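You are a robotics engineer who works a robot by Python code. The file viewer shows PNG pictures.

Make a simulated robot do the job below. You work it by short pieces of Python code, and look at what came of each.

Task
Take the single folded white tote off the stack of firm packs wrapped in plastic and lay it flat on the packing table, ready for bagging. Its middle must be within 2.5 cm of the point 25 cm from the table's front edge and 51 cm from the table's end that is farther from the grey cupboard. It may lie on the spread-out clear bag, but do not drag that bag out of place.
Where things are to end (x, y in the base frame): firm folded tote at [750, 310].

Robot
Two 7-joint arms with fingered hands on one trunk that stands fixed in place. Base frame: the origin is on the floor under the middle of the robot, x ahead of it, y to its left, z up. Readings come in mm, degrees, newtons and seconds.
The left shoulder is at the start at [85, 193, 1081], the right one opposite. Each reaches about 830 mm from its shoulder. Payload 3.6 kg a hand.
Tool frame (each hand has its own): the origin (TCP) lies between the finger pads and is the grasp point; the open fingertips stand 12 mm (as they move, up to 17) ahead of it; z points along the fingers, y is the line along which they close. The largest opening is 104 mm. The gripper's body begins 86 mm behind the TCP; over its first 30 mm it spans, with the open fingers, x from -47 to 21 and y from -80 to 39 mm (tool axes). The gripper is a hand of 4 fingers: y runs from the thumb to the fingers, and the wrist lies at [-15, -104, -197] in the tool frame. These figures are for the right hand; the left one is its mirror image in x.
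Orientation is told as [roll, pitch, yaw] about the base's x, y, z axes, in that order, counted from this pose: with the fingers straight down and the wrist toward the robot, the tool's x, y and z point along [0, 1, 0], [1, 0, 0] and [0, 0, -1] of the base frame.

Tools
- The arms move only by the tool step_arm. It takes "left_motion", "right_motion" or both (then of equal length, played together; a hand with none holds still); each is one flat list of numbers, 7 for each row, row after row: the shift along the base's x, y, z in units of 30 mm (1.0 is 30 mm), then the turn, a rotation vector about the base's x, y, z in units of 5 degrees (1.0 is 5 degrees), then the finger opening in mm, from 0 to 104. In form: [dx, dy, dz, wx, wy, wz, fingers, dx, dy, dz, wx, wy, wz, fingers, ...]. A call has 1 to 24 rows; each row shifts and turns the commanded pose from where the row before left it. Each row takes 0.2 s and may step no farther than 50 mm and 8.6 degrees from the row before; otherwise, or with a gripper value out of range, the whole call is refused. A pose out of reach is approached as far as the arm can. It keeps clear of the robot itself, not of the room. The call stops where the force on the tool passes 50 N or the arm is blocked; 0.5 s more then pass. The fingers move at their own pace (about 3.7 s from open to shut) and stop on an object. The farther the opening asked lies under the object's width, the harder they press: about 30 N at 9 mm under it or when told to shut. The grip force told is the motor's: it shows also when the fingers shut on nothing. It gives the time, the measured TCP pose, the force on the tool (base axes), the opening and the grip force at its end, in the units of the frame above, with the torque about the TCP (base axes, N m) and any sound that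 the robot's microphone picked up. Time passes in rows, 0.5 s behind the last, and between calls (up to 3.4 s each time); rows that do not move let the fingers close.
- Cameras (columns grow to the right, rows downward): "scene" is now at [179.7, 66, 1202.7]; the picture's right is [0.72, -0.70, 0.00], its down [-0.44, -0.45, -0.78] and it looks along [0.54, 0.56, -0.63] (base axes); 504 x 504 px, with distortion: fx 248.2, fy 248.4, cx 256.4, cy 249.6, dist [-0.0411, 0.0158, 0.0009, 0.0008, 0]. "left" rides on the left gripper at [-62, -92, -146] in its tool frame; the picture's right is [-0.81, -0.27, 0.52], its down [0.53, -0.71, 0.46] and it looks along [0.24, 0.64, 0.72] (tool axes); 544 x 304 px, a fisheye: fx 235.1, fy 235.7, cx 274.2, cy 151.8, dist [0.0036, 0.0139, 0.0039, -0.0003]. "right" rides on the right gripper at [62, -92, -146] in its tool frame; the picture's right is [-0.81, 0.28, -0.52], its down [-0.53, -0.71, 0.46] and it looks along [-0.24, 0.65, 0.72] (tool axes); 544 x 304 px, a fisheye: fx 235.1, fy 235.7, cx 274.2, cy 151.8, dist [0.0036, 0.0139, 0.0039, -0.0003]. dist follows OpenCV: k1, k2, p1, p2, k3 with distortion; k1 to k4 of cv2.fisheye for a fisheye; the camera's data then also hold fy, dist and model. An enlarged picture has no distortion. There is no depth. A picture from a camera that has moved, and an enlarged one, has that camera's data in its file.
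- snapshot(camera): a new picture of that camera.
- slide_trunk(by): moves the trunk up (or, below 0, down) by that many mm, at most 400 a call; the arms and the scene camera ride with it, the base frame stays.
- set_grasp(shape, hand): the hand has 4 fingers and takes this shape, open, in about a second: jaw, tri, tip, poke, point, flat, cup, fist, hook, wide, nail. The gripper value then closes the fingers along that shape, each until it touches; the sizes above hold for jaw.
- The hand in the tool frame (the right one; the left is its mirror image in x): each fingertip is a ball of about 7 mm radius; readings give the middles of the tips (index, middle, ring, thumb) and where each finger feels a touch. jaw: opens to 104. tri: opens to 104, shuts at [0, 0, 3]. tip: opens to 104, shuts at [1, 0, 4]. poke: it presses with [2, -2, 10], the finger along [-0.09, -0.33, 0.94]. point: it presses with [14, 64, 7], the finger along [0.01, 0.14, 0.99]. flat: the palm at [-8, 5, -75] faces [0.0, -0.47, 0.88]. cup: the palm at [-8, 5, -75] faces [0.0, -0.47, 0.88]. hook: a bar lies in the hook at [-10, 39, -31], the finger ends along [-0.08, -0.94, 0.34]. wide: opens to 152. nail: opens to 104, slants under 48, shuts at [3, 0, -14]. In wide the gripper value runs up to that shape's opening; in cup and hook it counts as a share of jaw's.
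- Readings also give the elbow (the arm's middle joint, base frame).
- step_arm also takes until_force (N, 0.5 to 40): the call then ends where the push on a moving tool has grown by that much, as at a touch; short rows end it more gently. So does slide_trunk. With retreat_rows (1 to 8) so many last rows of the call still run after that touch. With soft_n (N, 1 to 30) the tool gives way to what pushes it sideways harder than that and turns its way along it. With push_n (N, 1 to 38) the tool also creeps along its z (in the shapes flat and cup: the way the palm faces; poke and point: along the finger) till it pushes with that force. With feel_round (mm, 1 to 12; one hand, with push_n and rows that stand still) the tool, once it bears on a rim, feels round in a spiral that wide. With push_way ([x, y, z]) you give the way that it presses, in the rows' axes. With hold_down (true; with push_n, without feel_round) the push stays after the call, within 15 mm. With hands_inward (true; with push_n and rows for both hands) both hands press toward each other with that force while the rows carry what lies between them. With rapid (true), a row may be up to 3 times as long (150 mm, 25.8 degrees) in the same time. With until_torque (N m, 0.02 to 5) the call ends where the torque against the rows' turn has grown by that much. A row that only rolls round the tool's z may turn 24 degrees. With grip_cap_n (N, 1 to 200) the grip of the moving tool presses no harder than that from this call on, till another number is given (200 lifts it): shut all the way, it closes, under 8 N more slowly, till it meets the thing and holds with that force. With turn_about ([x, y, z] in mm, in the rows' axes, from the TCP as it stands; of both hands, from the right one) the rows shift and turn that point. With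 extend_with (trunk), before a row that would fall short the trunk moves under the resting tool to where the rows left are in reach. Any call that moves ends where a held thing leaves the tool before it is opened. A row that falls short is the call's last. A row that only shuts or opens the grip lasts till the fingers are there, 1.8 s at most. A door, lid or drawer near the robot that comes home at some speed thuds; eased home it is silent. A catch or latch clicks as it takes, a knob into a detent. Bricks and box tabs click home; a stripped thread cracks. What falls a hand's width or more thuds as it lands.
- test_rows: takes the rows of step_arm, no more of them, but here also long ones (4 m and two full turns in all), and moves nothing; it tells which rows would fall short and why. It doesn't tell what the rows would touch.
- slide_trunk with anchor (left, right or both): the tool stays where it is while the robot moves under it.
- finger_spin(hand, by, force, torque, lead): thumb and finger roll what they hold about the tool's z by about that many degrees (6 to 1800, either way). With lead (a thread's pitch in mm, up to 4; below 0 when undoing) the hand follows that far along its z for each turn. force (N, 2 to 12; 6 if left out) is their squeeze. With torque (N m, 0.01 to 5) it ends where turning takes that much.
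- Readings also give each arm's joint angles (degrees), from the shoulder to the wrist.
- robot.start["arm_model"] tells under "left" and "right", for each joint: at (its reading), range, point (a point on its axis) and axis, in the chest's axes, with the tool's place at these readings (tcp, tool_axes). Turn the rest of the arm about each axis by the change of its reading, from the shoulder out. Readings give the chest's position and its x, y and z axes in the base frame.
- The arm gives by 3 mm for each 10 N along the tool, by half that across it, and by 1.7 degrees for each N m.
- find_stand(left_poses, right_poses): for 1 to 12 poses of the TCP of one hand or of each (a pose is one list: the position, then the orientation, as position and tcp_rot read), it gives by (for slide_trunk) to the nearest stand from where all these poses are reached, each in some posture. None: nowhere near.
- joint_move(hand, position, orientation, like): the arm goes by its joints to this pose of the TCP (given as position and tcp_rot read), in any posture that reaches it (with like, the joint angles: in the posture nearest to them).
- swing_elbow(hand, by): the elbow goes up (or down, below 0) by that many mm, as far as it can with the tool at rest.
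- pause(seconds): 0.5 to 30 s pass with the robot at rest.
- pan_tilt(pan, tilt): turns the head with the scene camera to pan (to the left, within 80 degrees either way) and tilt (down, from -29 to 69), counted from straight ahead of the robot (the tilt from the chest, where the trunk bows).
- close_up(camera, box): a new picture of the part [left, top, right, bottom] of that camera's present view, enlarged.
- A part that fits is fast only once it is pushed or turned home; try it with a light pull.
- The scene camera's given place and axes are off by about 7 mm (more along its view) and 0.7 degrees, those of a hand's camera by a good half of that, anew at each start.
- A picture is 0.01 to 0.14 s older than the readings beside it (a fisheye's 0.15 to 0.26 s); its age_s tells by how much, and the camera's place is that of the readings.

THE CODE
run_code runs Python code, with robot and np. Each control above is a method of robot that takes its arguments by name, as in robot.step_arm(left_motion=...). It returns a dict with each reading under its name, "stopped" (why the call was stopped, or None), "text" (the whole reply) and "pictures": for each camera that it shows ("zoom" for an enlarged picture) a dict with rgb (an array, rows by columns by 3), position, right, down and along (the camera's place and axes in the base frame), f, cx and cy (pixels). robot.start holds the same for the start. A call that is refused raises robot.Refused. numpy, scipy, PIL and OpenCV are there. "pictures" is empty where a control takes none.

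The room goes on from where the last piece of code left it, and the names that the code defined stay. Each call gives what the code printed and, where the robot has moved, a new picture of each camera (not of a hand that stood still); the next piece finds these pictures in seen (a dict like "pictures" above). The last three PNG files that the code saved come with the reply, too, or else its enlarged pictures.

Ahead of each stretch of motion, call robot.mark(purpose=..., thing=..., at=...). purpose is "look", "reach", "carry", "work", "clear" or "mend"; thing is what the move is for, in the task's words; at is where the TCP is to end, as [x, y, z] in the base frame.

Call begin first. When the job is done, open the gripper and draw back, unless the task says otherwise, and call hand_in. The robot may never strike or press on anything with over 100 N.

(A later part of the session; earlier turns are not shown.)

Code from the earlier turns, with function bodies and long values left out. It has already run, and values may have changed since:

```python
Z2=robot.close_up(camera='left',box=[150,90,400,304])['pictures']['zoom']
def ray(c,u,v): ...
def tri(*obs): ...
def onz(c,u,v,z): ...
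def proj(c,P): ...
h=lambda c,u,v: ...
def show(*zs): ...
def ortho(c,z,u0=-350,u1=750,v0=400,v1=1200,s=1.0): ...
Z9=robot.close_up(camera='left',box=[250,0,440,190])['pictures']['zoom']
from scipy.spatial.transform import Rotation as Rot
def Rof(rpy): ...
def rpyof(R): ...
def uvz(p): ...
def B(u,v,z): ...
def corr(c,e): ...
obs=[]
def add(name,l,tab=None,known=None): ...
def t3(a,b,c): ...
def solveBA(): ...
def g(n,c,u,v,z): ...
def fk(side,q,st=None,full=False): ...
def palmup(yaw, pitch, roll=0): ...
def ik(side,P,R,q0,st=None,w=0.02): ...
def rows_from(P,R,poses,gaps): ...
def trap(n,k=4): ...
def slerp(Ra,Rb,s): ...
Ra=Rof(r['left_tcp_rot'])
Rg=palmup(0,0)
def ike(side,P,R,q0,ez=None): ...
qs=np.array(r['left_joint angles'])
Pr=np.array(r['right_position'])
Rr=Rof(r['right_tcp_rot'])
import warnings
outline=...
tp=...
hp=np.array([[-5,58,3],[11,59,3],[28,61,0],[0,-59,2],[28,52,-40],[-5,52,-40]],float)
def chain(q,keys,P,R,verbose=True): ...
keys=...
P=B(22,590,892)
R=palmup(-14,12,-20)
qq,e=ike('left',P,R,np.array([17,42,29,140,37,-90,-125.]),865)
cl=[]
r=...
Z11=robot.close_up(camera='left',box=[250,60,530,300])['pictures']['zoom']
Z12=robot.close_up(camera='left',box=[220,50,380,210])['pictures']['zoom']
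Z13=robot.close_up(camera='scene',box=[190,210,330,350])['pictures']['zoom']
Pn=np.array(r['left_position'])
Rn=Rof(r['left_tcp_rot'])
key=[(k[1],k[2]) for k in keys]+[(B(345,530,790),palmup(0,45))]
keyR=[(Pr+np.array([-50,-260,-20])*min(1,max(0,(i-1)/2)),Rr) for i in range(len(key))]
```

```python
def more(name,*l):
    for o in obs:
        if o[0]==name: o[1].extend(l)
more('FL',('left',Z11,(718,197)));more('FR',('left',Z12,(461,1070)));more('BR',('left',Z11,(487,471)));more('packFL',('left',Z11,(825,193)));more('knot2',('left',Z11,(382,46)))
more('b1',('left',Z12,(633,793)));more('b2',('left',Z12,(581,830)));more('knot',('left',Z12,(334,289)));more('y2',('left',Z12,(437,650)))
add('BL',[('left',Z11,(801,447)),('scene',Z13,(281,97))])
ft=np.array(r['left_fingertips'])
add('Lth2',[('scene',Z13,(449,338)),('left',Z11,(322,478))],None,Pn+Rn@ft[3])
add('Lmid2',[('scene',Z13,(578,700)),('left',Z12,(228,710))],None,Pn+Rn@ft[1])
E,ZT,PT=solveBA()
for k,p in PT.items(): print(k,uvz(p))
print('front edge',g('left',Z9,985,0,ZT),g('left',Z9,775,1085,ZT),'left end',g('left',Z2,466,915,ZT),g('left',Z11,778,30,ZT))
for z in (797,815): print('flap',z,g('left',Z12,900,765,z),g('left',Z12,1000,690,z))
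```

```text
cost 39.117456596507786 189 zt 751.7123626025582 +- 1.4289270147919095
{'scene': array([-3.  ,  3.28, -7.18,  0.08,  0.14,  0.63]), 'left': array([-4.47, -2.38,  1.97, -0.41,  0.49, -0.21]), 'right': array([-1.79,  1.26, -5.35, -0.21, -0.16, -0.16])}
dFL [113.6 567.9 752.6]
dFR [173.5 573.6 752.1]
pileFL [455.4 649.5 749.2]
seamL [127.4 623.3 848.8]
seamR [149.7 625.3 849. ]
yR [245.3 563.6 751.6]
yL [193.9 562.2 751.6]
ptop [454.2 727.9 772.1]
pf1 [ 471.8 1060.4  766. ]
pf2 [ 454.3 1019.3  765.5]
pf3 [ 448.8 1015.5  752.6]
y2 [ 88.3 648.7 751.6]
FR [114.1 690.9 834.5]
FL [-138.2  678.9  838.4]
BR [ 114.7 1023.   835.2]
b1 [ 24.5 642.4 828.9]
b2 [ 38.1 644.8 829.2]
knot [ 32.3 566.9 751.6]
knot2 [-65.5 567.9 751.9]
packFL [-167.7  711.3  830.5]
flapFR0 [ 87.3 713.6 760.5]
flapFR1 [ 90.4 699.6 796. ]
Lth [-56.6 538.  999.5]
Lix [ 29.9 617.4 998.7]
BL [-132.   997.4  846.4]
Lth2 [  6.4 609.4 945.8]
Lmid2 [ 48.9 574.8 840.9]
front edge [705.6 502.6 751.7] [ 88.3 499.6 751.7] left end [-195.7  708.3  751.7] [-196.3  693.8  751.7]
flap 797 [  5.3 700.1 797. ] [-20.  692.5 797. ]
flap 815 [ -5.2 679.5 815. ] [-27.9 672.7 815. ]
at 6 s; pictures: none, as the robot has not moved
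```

```python
def bez(cs,n,k=3):
    cs=np.array(cs,float); from math import comb
    t=np.linspace(0,1,400); m=len(cs)-1
    C=sum(comb(m,i)*((1-t)**(m-i)*t**i)[:,None]*cs[i] for i in range(m+1))
    L=np.r_[0,np.cumsum(np.linalg.norm(np.diff(C,axis=0),axis=1))]; L/=L[-1]
    return np.stack([np.interp(trap(n,k),L,C[:,j]) for j in range(3)],1)
Pg=B(20,669,831)
n=15
ps=bez([P,B(21,592,831),B(20,600,831),Pg],n)
so=np.r_[trap(10,3),np.ones(n-10)]
poses=[(p,slerp(R,Rg,s)) for p,s in zip(ps,so)]
gaps=[max(32,104-6*(i+1)) for i in range(n)]
for (p,Rx),gp in zip(poses,gaps): print(uvz(p),gp,uvz(p+Rx@[11,gp/2+7,4]))
r=robot.step_arm(left_motion=rows_from(P,R,poses,gaps))
print(r['text']); print(uvz(r['left_position']))
Z14=robot.close_up(camera='left',box=[210,110,370,270])['pictures']['zoom']
Z15=robot.close_up(camera='scene',box=[225,250,315,340])['pictures']['zoom']
Z16=robot.close_up(camera='right',box=[5,60,75,130])['pictures']['zoom']
show(Z14,Z15,Z16)
```

```text
[ 22.  590.1 889.7] 98 [ 48.2 576.1 840.8]
[ 21.9 590.3 884.1] 92 [ 46.4 578.6 837.1]
[ 21.7 590.9 875.2] 86 [ 44.1 582.  829.8]
[ 21.5 591.9 865.3] 80 [ 41.6 585.9 821.7]
[ 21.2 593.8 855.6] 74 [ 39.2 590.4 813.9]
[ 20.9 597.4 846.4] 68 [ 36.8 596.4 806.8]
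[ 20.6 603.9 839. ] 62 [ 34.6 604.9 801.8]
[ 20.4 612.8 834.6] 56 [ 32.7 615.5 800. ]
[ 20.2 622.4 832.6] 50 [ 31.6 626.1 800.7]
[ 20.1 632.3 831.6] 44 [ 31.1 636.3 802.6]
[ 20.1 642.2 831.2] 38 [ 31.1 646.2 805.2]
[ 20.  652.1 831. ] 32 [ 31.  656.1 808. ]
[ 20.  661.1 831. ] 32 [ 31.  665.1 808. ]
[ 20.  666.7 831. ] 32 [ 31.  670.7 808. ]
[ 20. 669. 831.] 32 [ 31. 673. 808.]
time: 7.0
left_position: [433.6, 403.2, 882.7]
left_tcp_rot: [58.7, 69.2, -90.6]
left_wrist_force: [-0.2, 0.8, -0.6]
left_torque: [-0.03, -0.01, -0.02]
left_finger_gap: 91.1
left_gripper_force: 0.1
left_shape: jaw
left_fingertips: [[-5.9, 47.8, 6.3], [11.3, 49.6, 3.9], [26.4, 51.1, -0.4], [0.1, -49.6, 2.8]]
left_joint angles: [5.9, 55.9, 29.6, 143.9, 37.8, -79.6, -111.0]
left_elbow: [31.5, 457.6, 922.8]
left hand out of reach, approached as far as the arm can: row 3 (row 3: joint 4 at its end (1 is at the shoulder); short by 8.0 mm and 4.0 degrees)
right_position: [471.8, 16.7, 1039.2]
right_tcp_rot: [0.0, 0.0, -0.1]
right_wrist_force: [-1.4, -0.3, 0.2]
right_torque: [0.05, -0.01, -0.03]
right_finger_gap: 103.7
right_gripper_force: 0.0
right_shape: jaw
right_fingertips: [[5.8, 58.4, 3.3], [-11.3, 58.8, 3.9], [-28.1, 59.1, 0.1], [0.3, -58.9, 1.8]]
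right_joint angles: [140.0, 21.4, -76.8, 114.0, -105.8, 102.3, -91.4]
right_elbow: [372.2, -278.4, 1172.2]
left joints allow a turn about the tool's z of: [0.0, -130.0]
trunk travel left (down, up): [-311.0, 225.0]
chest position: [68.4, 0.5, 1091.9]
chest axes: [[0.8317, 0.0, -0.5553], [0.0, 1.0, 0.0], [0.5553, 0.0, 0.8317]]
head pan, tilt: [51.9, 29.9]
[ 21.5 591.7 882.7]
at 7 s; pictures: scene, left, a.png, b.png, c.png
```

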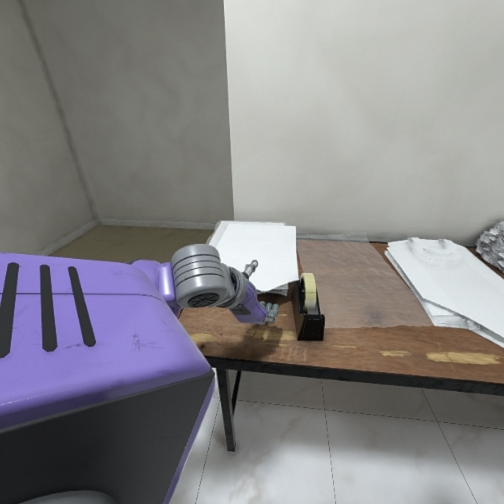

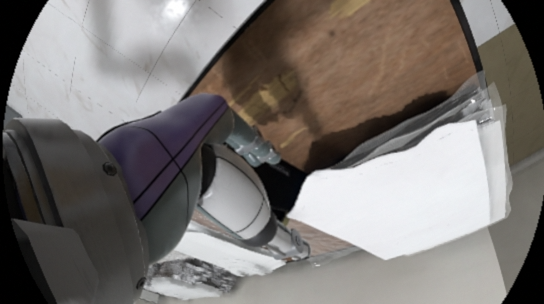

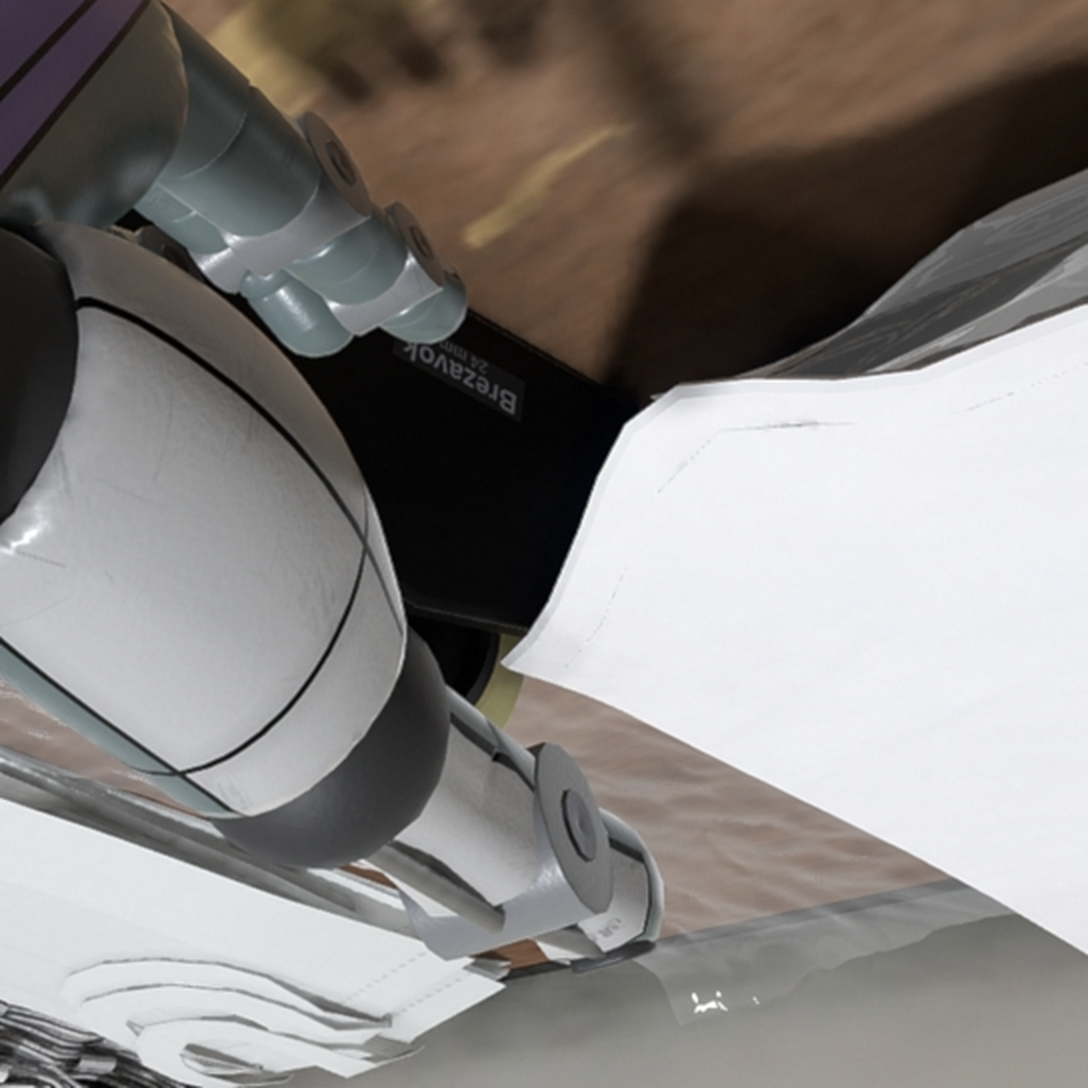

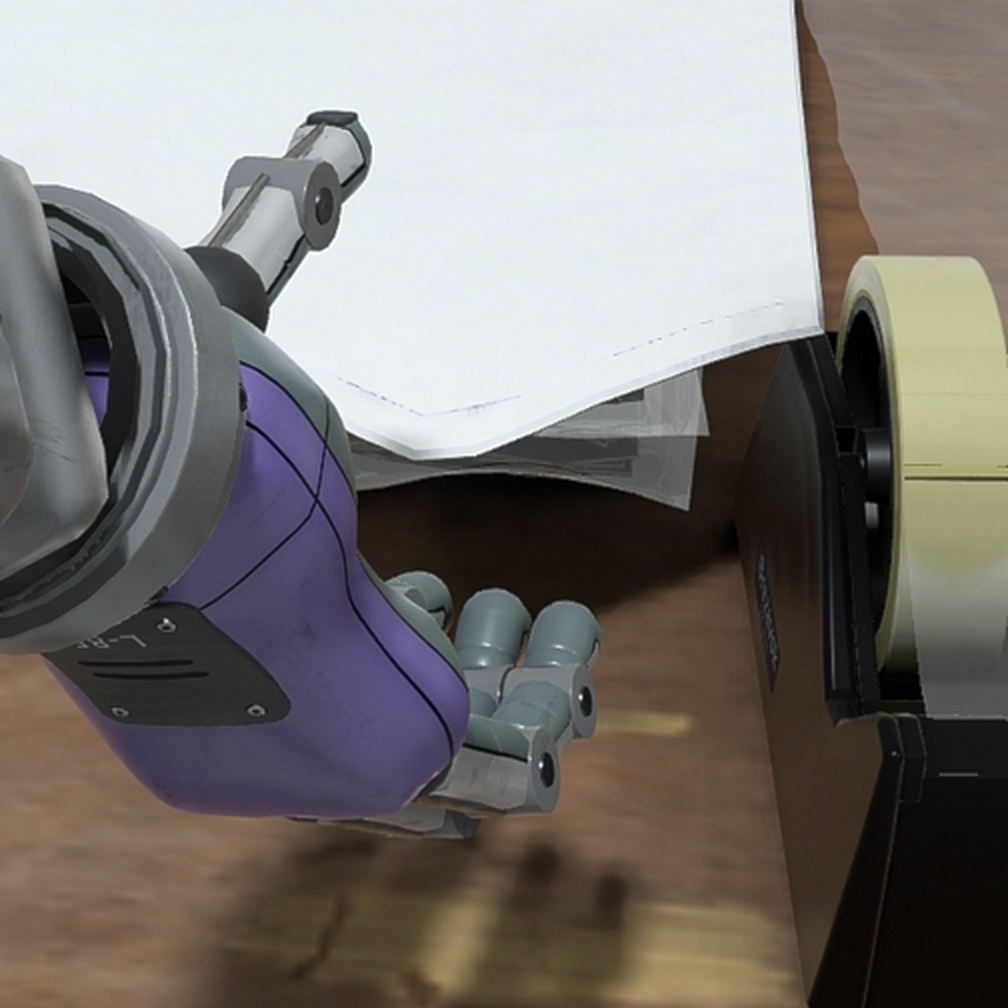

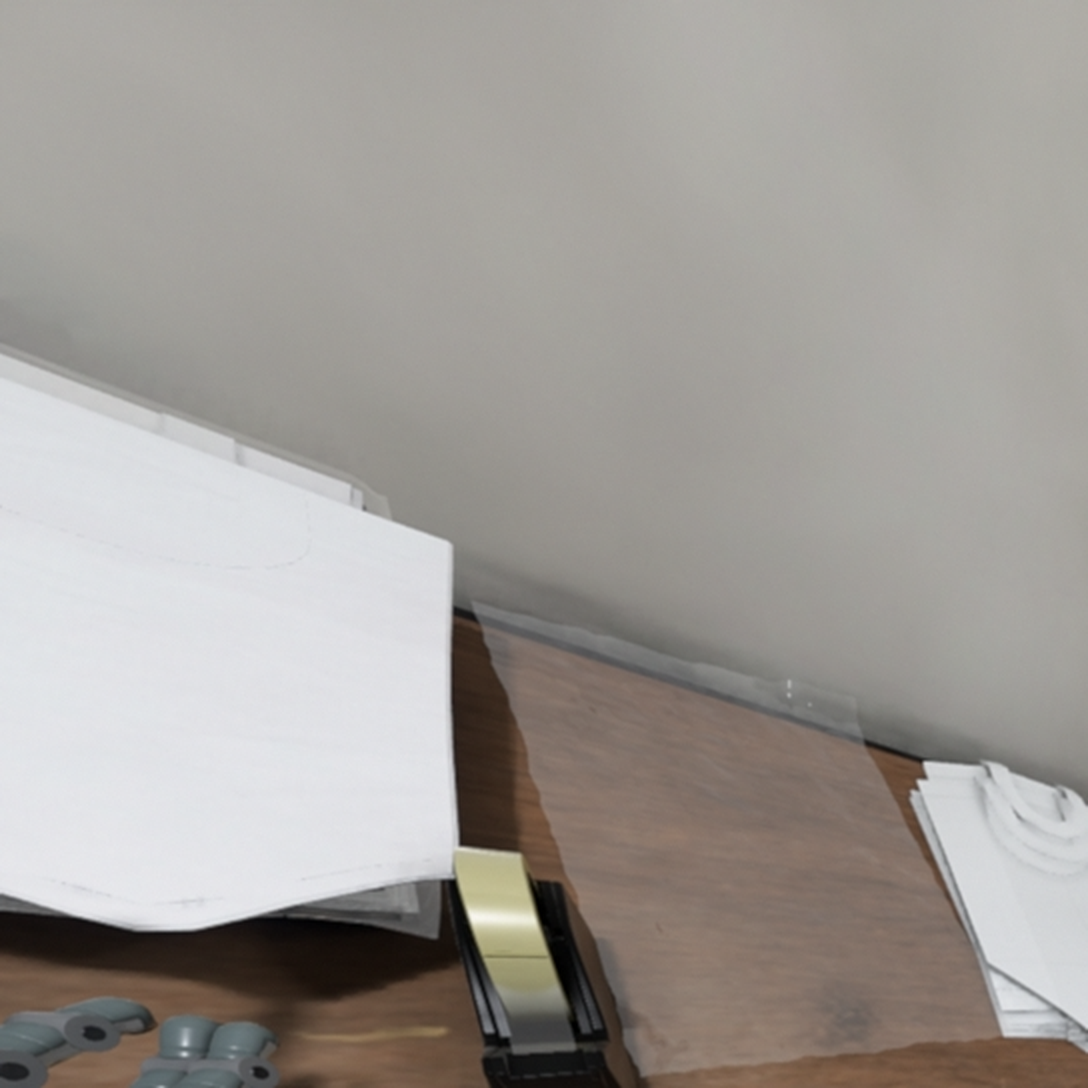

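```python
P=np.array(r['left_position']);R=Rof(r['left_tcp_rot'])
n=13
ps=bez([P,B(21,606,850),B(20,612,829),B(20,630,831),Pg],n,2)
so=np.r_[trap(10,4),np.ones(n-10)]
poses=[(p,slerp(R,Rg,s)) for p,s in zip(ps,so)]
gaps=[max(30,91-5.5*(i+1)) for i in range(n)]
q=np.array(r['left_joint angles'])
for (p,Rx),gp in zip(poses,gaps):
    q,e=ike('left',p,Rx,q); print(uvz(p),gp,uvz(p+Rx@[11,gp/2+7,4]),q[3].round(1),round(e,1))
rw=rows_from(P,R,poses,gaps)
t=robot.test_rows(left_motion=rw);print(t['text'])
tipsK='left fingertips at the last pose, as now bent (base frame)'
err=np.array(t[tipsK])-(Pg+np.array(r['left_fingertips'])@Rg.T);print(err.round(1))
if 'every row is in reach' in t['text'] and np.abs(err).max()<3:
    r=robot.step_arm(left_motion=rw)
    print(r['text']); print(uvz(r['left_position']))
    Z14=robot.close_up(camera='left',box=[210,110,370,270])['pictures']['zoom']
    Z15=robot.close_up(camera='scene',box=[225,250,315,340])['pictures']['zoom']
    Z16=robot.close_up(camera='right',box=[10,70,90,150])['pictures']['zoom']
    show(Z14,Z15,Z16)
```

```text
[ 21.4 593.  879.7] 85.5 [ 44.9 582.3 835.6] 143.8 0.0
[ 21.3 596.1 872.6] 80.0 [ 43.4 587.1 830.4] 143.1 0.0
[ 21.1 599.7 864.1] 74.5 [ 41.6 592.8 823.8] 142.3 0.0
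[ 20.9 603.7 855.8] 69.0 [ 39.4 599.3 817.1] 141.3 0.0
[ 20.7 608.3 847.8] 63.5 [ 37.2 606.3 811. ] 139.7 0.0
[ 20.4 614.2 840.8] 58.0 [ 35.1 614.3 805.9] 137.6 0.0
[ 20.2 621.7 835.6] 52.5 [ 33.3 623.7 802.9] 135.1 0.0
[ 20.1 630.4 832.7] 47.0 [ 32.  633.5 802.4] 132.6 0.0
[ 20.  639.6 831.5] 41.5 [ 31.3 643.3 803.8] 130.4 0.0
[ 20.  648.8 831. ] 36.0 [ 31.  652.8 806. ] 128.5 0.0
[ 20. 658. 831.] 30.5 [ 31.  662.  808.7] 126.8 0.0
[ 20.  665.8 831. ] 30 [ 31.  669.8 809. ] 125.4 0.0
[ 20. 669. 831.] 30 [ 31. 673. 809.] 124.8 0.0
every row is in reach
left fingertips at the last pose, as now bent (base frame): [[489.0, 467.0, 784.0], [499.0, 454.0, 781.0], [508.0, 440.0, 780.0], [491.0, 461.0, 881.0]]
[[ 1.5 -0.5  0.8]
 [ 1.1  0.3 -0.4]
 [ 2.4  0.   0.1]
 [ 1.8  0.2  0.4]]
time: 10.0
left_position: [488.7, 457.6, 829.6]
left_tcp_rot: [121.5, 89.9, -13.7]
left_wrist_force: [0.7, 0.8, 0.4]
left_torque: [-0.01, 0.0, 0.02]
left_finger_gap: 30.1
left_gripper_force: 0.0
left_shape: jaw
left_fingertips: [[-5.8, 22.1, 4.0], [11.3, 21.5, 4.4], [26.6, 22.7, 0.2], [0.4, -22.6, 2.6]]
left_joint angles: [32.1, 56.8, -10.4, 124.5, 4.2, -86.7, -104.0]
left_elbow: [108.0, 451.0, 901.9]
right_position: [471.9, 16.7, 1039.2]
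right_tcp_rot: [0.0, 0.0, -0.1]
right_wrist_force: [-0.4, 0.0, -0.3]
right_torque: [-0.01, -0.02, 0.0]
right_finger_gap: 103.7
right_gripper_force: 0.1
right_shape: jaw
right_fingertips: [[5.8, 58.4, 3.3], [-11.3, 58.8, 3.9], [-28.1, 59.1, 0.1], [0.3, -58.9, 1.8]]
right_joint angles: [140.0, 21.4, -76.8, 114.0, -105.8, 102.3, -91.4]
right_elbow: [372.2, -278.4, 1172.2]
left joints allow a turn about the tool's z of: [80.0, -290.0]
trunk travel left (down, up): [-311.0, 225.0]
chest position: [68.4, 0.5, 1091.8]
chest axes: [[0.8317, 0.0, -0.5553], [0.0, 1.0, 0.0], [0.5553, 0.0, 0.8317]]
head pan, tilt: [51.9, 29.9]
[ 22.  669.1 829.6]
at 10 s; pictures: scene, left, a.png, b.png, c.png
```

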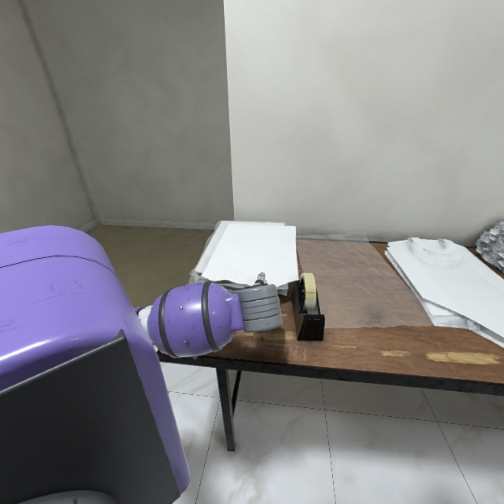

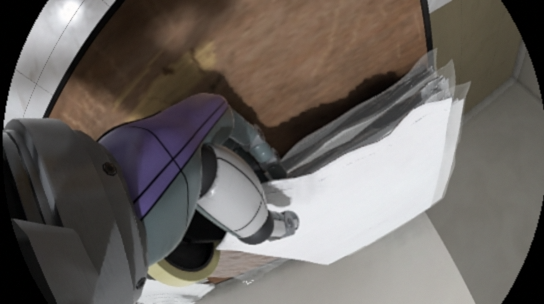

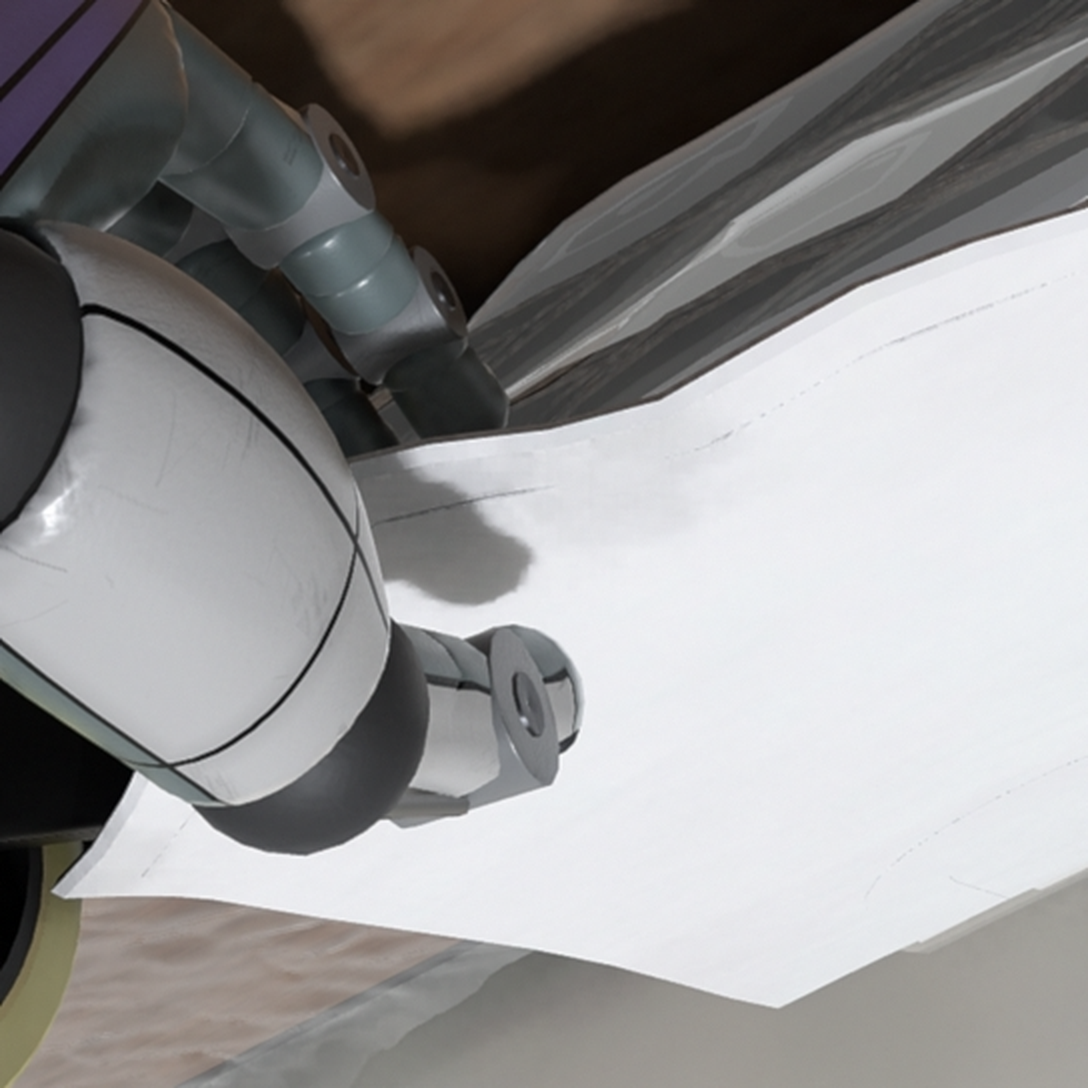

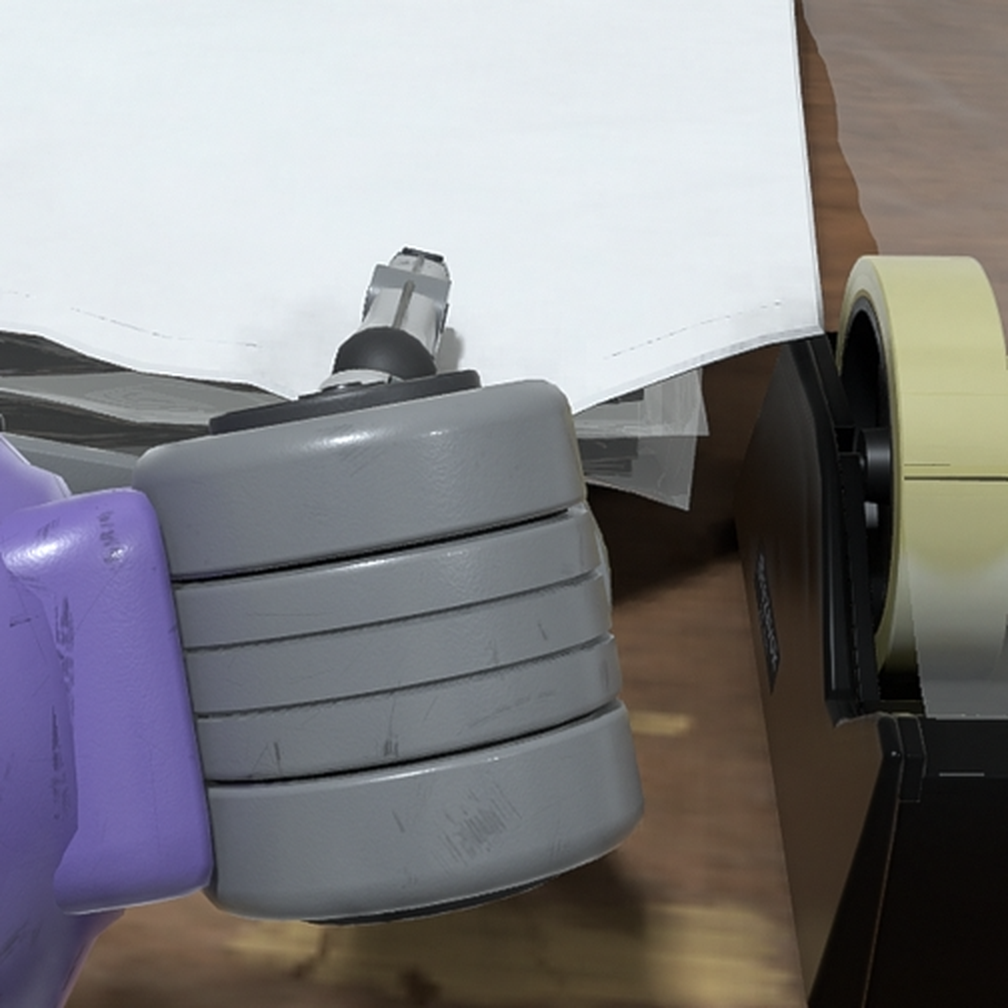

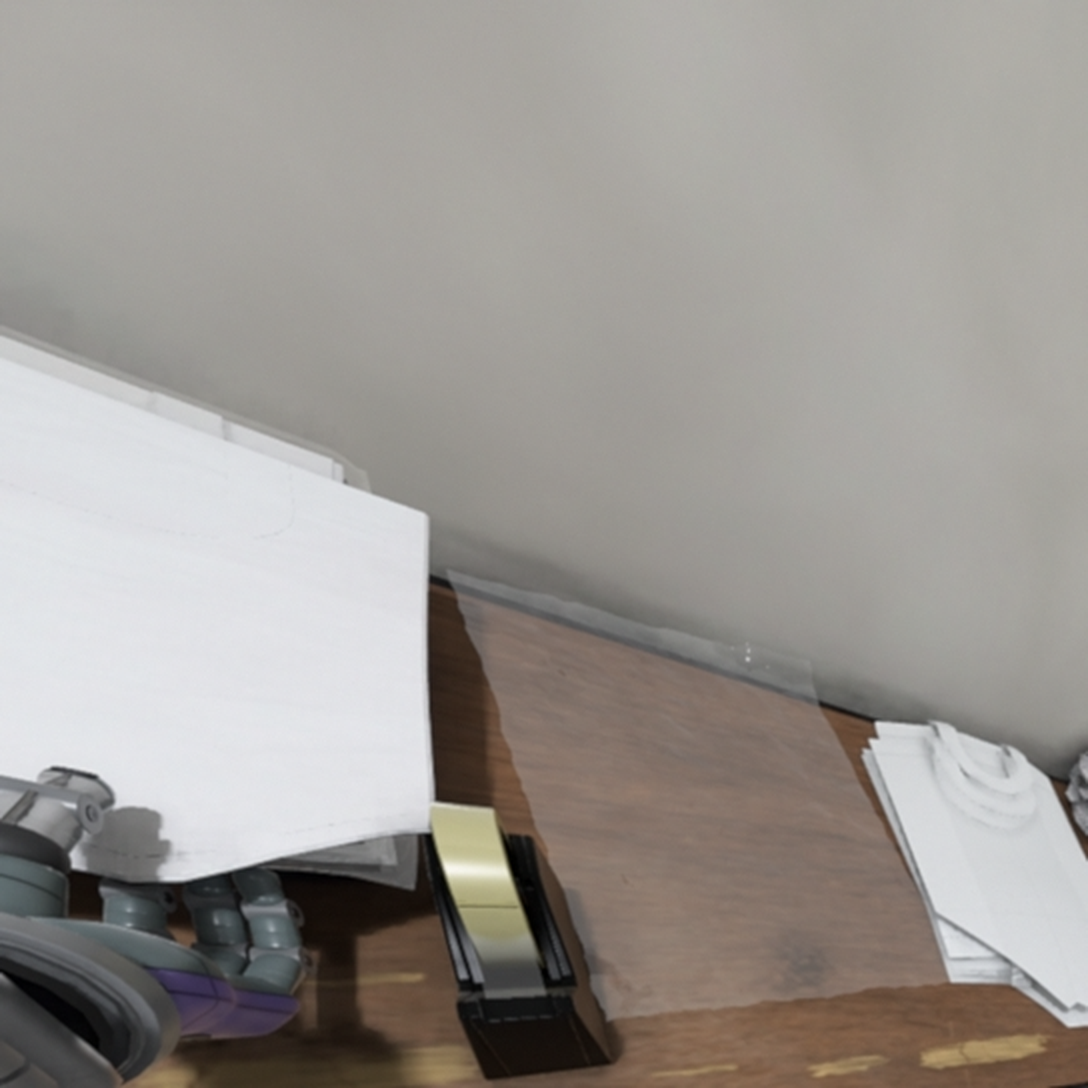

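```python
Lref=robot.close_up(camera='left',box=[215,70,475,290])['pictures']['zoom']
Lraw0=seen['left']
def st(r):
    print('stopped',r['stopped']); 
    for l in r['text'].split('\n'):
        if not l.startswith(('right_','trunk','chest','head')): print(l)
    print('uvz',uvz(r['left_position']))
r=robot.step_arm(left_motion=[0,0,0,0,0,0,0]*3)
st(r)
Z17=robot.close_up(camera='left',box=[215,70,475,290])['pictures']['zoom']
Z18=robot.close_up(camera='scene',box=[190,210,330,350])['pictures']['zoom']
show(Lref,Z17,Z18)
```

```text
stopped None
time: 12.0
left_position: [489.5, 459.0, 831.5]
left_tcp_rot: [176.3, 89.8, 41.3]
left_wrist_force: [0.7, 0.4, 0.7]
left_mean force: [0.07, -0.01, 0.25]
left_torque: [0.08, 0.06, 0.02]
left_finger_gap: 0.0
left_gripper_force: 30.1
left_shape: jaw
left_fingertips: [[-5.5, 5.5, 4.8], [12.1, 6.1, 3.1], [28.2, 6.2, 0.6], [-0.1, -6.0, 2.7]]
left_touch: [[-5.6, 1.7, 5.6], [12.2, 1.3, 2.6], [28.2, 0.7, 0.1], [-0.4, -1.8, 2.9]]
left_joint angles: [32.5, 56.7, -10.7, 124.4, 4.0, -87.3, -104.0]
left_elbow: [109.2, 450.4, 902.9]
left joints allow a turn about the tool's z of: [80.0, -290.0]
uvz [ 21.6 670.7 831.5]
at 12 s; pictures: scene, left, a.png, b.png, c.png
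```

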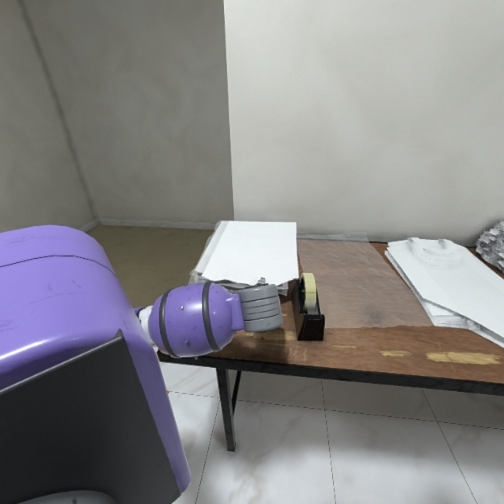

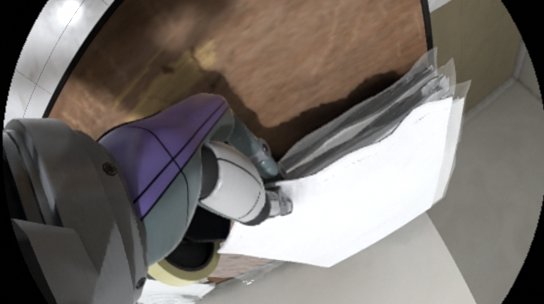

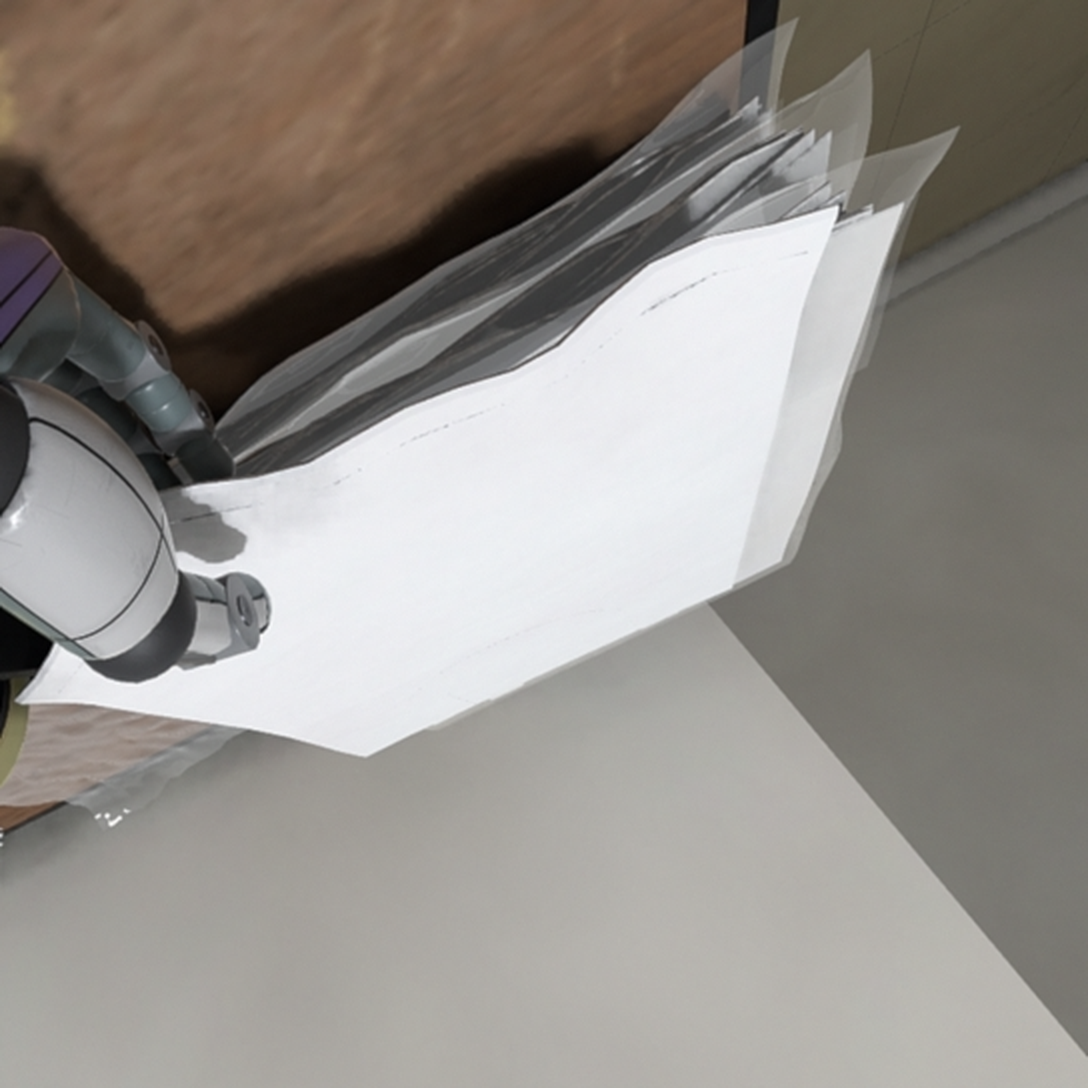

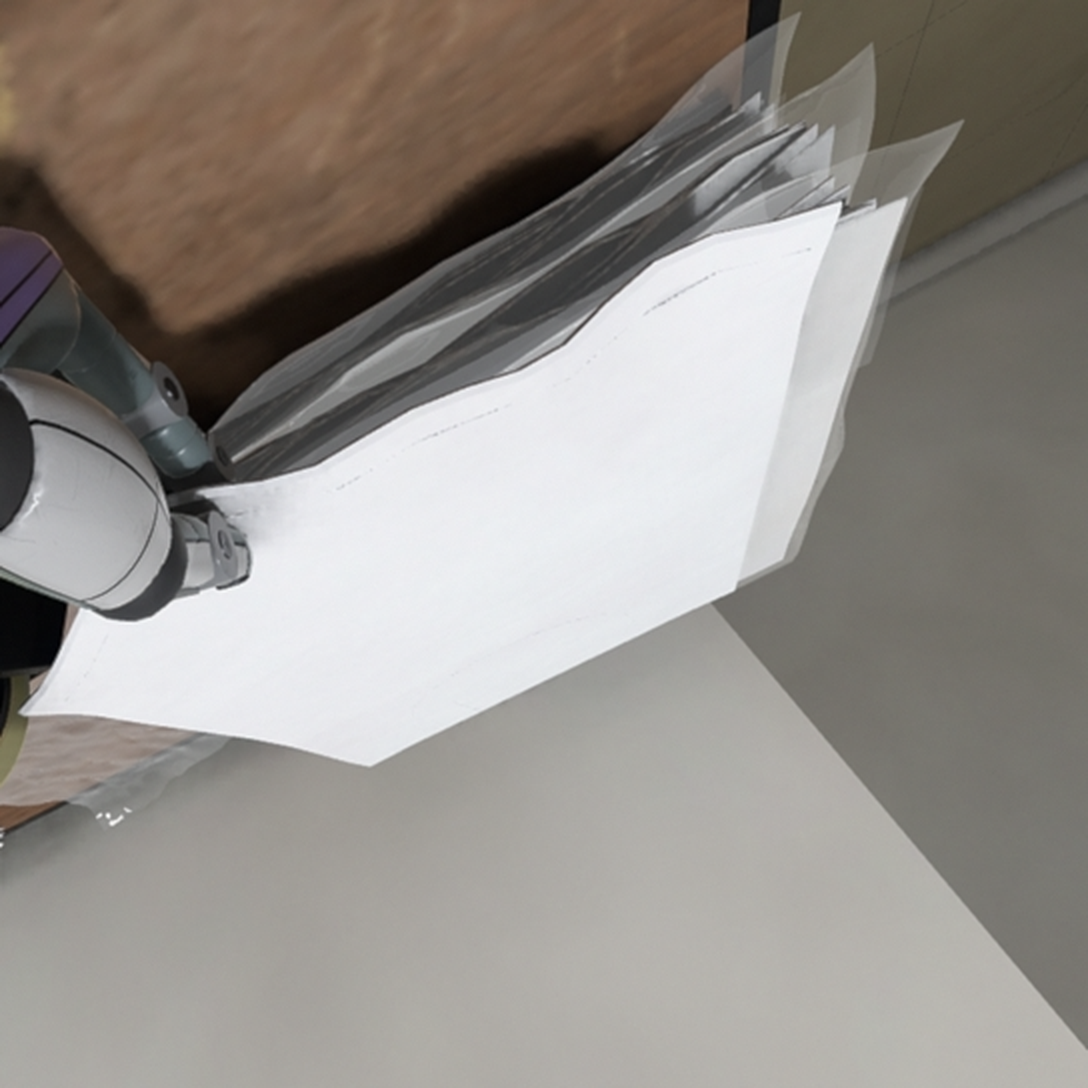

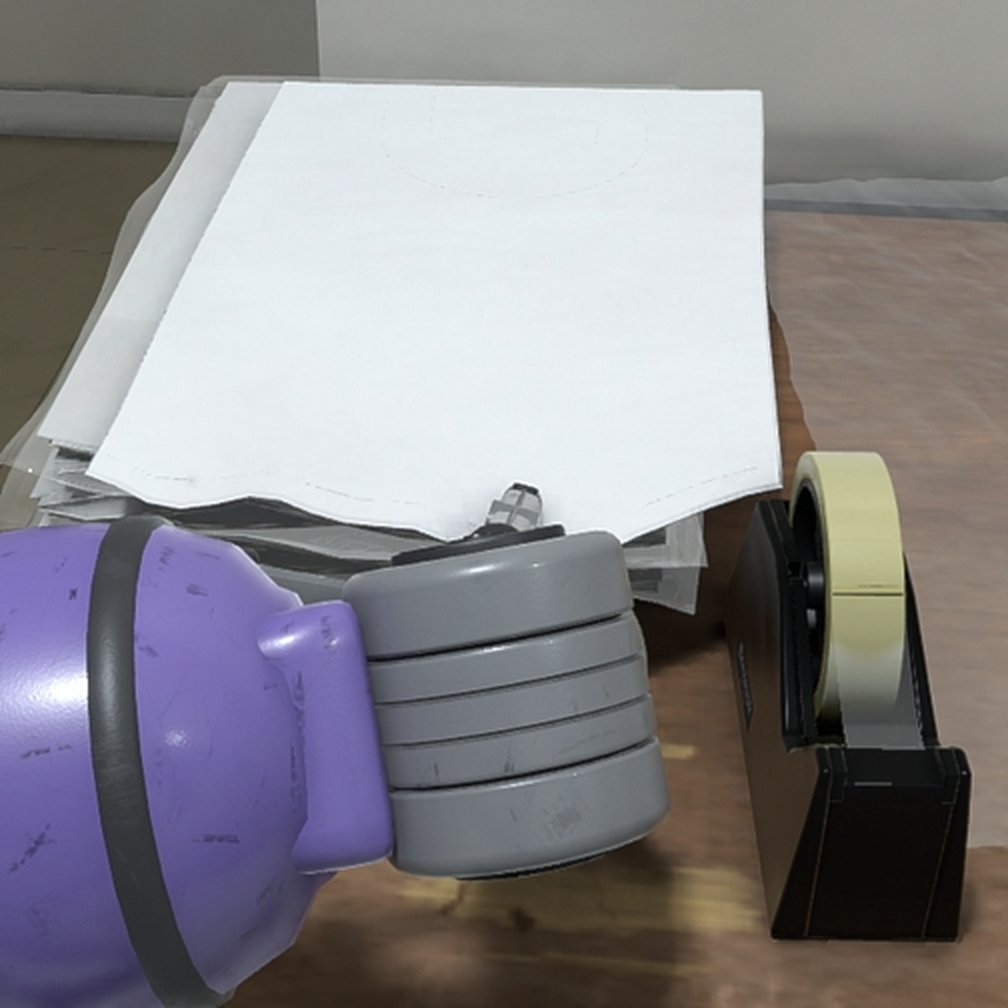

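```python
Pg1=np.array(r['left_position']); Rg1=Rof(r['left_tcp_rot'])
Pl=B(24,662,932)
n=12
posL=[(p,Rg) for p in bez([Pg1,B(21.6,670,890),Pl],n,3)]
Pr2=np.array([560,-190,1020.]);Rr2=Rof([0,0,25])
posR=[(Pr+(Pr2-Pr)*s,slerp(Rr,Rr2,s)) for s in trap(n,3)]
Pov=B(347,578,888)
car=[(p,Rg) for p in bez([Pl,B(150,625,938),B(290,585,935),Pov],8,2)]
ex=car+[(B(347,578,815),palmup(0,10)),(B(347,585,795),palmup(0,30)),(B(347,585,785),palmup(0,45)),(B(347,540,785),palmup(0,45))]
t=robot.test_rows(left_motion=rows_from(Pg1,Rg,posL+ex,[0]*24),right_motion=rows_from(Pr,Rr,posR+[posR[-1]]*12,[104]*24));print(t['text'])
q=np.array(r['left_joint angles'])
for i,(p,Rx) in enumerate(posL+ex):
    q,e=ike('left',p,Rx,q)
    if i>=11: print(uvz(p),q.round(),round(e,1),fk('left',q,full=True)[2][3].round())
q=np.array(r['right_joint angles'])
for p,Rx in posR: q,e=ike('right',p,Rx,q)
print(q.round(),e,fk('right',q,full=True)[2][3].round())
```

```text
every row is in reach
left fingertips at the last pose, as now bent (base frame): [[622.0, 140.0, 777.0], [633.0, 126.0, 779.0], [644.0, 114.0, 780.0], [631.0, 141.0, 787.0]]
right fingertips at the last pose, as now bent (base frame): [[610.0, -160.0, 1016.0], [618.0, -175.0, 1015.0], [625.0, -190.0, 1019.0], [507.0, -215.0, 1017.0]]
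[ 24. 662. 932.] [  44.   61.   -6.  133.   17. -102. -110.] 0.0 [140. 464. 933.]
[ 41.9 656.7 932.8] [  50.   57.  -11.  132.   14. -105. -111.] 0.0 [160. 453. 923.]
[ 85.5 644.  934.1] [  60.   49.  -21.  129.    8. -111. -112.] 0.0 [203. 423. 904.]
[136.9 629.3 934.1] [  74.   47.  -39.  125.    9. -115. -104.] 0.0 [250. 408. 924.]
[188.4 615.  931.8] [  93.   45.  -62.  118.   18. -115.  -90.] 0.0 [298. 396. 972.]
[239.7 601.3 926.3] [ 100.   37.  -69.  110.   19. -115.  -86.] 0.0 [332. 358. 981.]
[290.5 588.8 915.4] [ 101.   27.  -71.   99.   17. -114.  -85.] 0.0 [356. 312. 977.]
[331.7 580.3 898.5] [ 101.   20.  -73.   89.   15. -110.  -85.] 0.0 [368. 273. 974.]
[347. 578. 888.] [ 101.   17.  -74.   84.   15. -108.  -84.] 0.0 [371. 257. 971.]
[347. 578. 815.] [  96.   17.  -71.   79.   19. -101.  -84.] 0.0 [361. 255. 946.]
[347. 585. 795.] [ 97.  17. -61.  70.  35. -98. -94.] 0.0 [364. 258. 954.]
[347. 585. 785.] [  99.   15.  -54.   59.   46.  -98. -103.] 0.0 [371. 249. 966.]
[347. 540. 785.] [  95.   15.  -54.   70.   46. -103.  -95.] 0.0 [363. 251. 949.]
[ 129.   56.  -71.  104.  -97.   78. -156.] 0.0001344432105755964 [ 281. -435. 1107.]
at 12 s; pictures: scene
```

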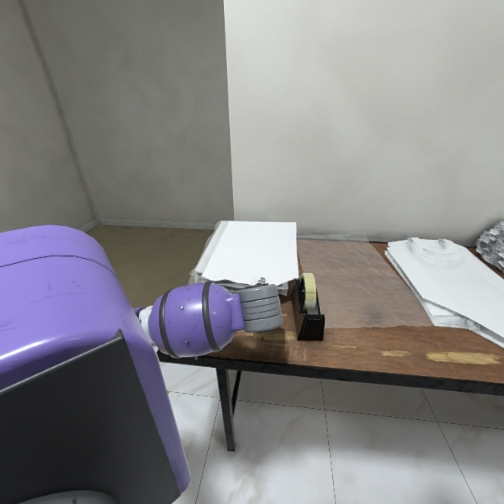

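```python
Pl=B(24,668,932); Rl=palmup(0,-6)
n=11
posL=[(Pg1+(Pl-Pg1)*s,slerp(Rg,Rl,s)) for s in trap(n,3)]
Pr2=np.array([550,-185,1030.]);Rr2=Rof([0,0,20])
posR=[(Pr+(Pr2-Pr)*s,slerp(Rr,Rr2,s)) for s in trap(n,3)]
a=dict(left_motion=rows_from(Pg1,Rg,posL,[0]*n),right_motion=rows_from(Pr,Rr,posR,[104]*n))
t=robot.test_rows(**a);print(t['text'])
assert 'every row is in reach' in t['text']
robot.mark(purpose='carry',thing='folded white tote',at=[float(x) for x in B(347,578,800)])
r=robot.step_arm(**a)
print(r['text']);print(uvz(r['left_position']))
Z17b=robot.close_up(camera='left',box=[215,70,475,290])['pictures']['zoom']
Z18b=robot.close_up(camera='scene',box=[160,130,360,330])['pictures']['zoom']
show(Z17b,Z18b)
```

```text
every row is in reach
left fingertips at the last pose, as now bent (base frame): [[488.0, 464.0, 927.0], [500.0, 449.0, 927.0], [510.0, 437.0, 926.0], [490.0, 457.0, 939.0]]
right fingertips at the last pose, as now bent (base frame): [[603.0, -159.0, 1026.0], [609.0, -175.0, 1025.0], [615.0, -191.0, 1029.0], [495.0, -205.0, 1026.0]]
time: 14.7
left_position: [488.6, 455.0, 932.6]
left_tcp_rot: [-179.0, 84.1, 45.9]
left_wrist_force: [0.2, -0.4, 0.2]
left_torque: [-0.03, 0.04, -0.01]
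left_finger_gap: 0.0
left_gripper_force: 30.0
left_shape: jaw
left_fingertips: [[-5.5, 5.5, 4.8], [12.3, 5.4, 3.5], [27.5, 3.6, -0.1], [-0.1, -6.0, 2.7]]
left_touch: [[-6.0, 2.9, 5.0], [12.0, 1.3, 3.4], [26.9, -0.8, 0.3], [1.1, -2.0, 3.3]]
left_joint angles: [40.2, 60.9, -6.8, 132.6, 8.5, -97.7, -108.3]
left_elbow: [132.1, 461.4, 928.8]
right_position: [549.8, -185.8, 1028.6]
right_tcp_rot: [0.0, 0.2, 20.2]
right_wrist_force: [0.5, 0.1, -0.3]
right_torque: [0.01, 0.02, 0.01]
right_finger_gap: 103.7
right_gripper_force: 0.1
right_shape: jaw
right_fingertips: [[5.8, 58.4, 3.3], [-11.3, 58.8, 3.9], [-28.1, 59.1, 0.1], [0.3, -58.9, 1.8]]
right_joint angles: [132.5, 56.1, -74.0, 107.5, -97.6, 79.2, -147.6]
right_elbow: [274.6, -435.9, 1118.6]
left joints allow a turn about the tool's z of: [30.0, -360.0]
right joints allow a turn about the tool's z of: [160.0, -10.0]
trunk travel left (down, up): [-311.0, 225.0]
chest position: [68.3, 0.5, 1092.3]
chest axes: [[0.8319, -0.0001, -0.5549], [0.0, 1.0, -0.0001], [0.5549, 0.0, 0.8319]]
head pan, tilt: [51.9, 29.9]
[ 23.8 667.2 932.6]
at 15 s; pictures: scene, right, left, a.png, b.png
```

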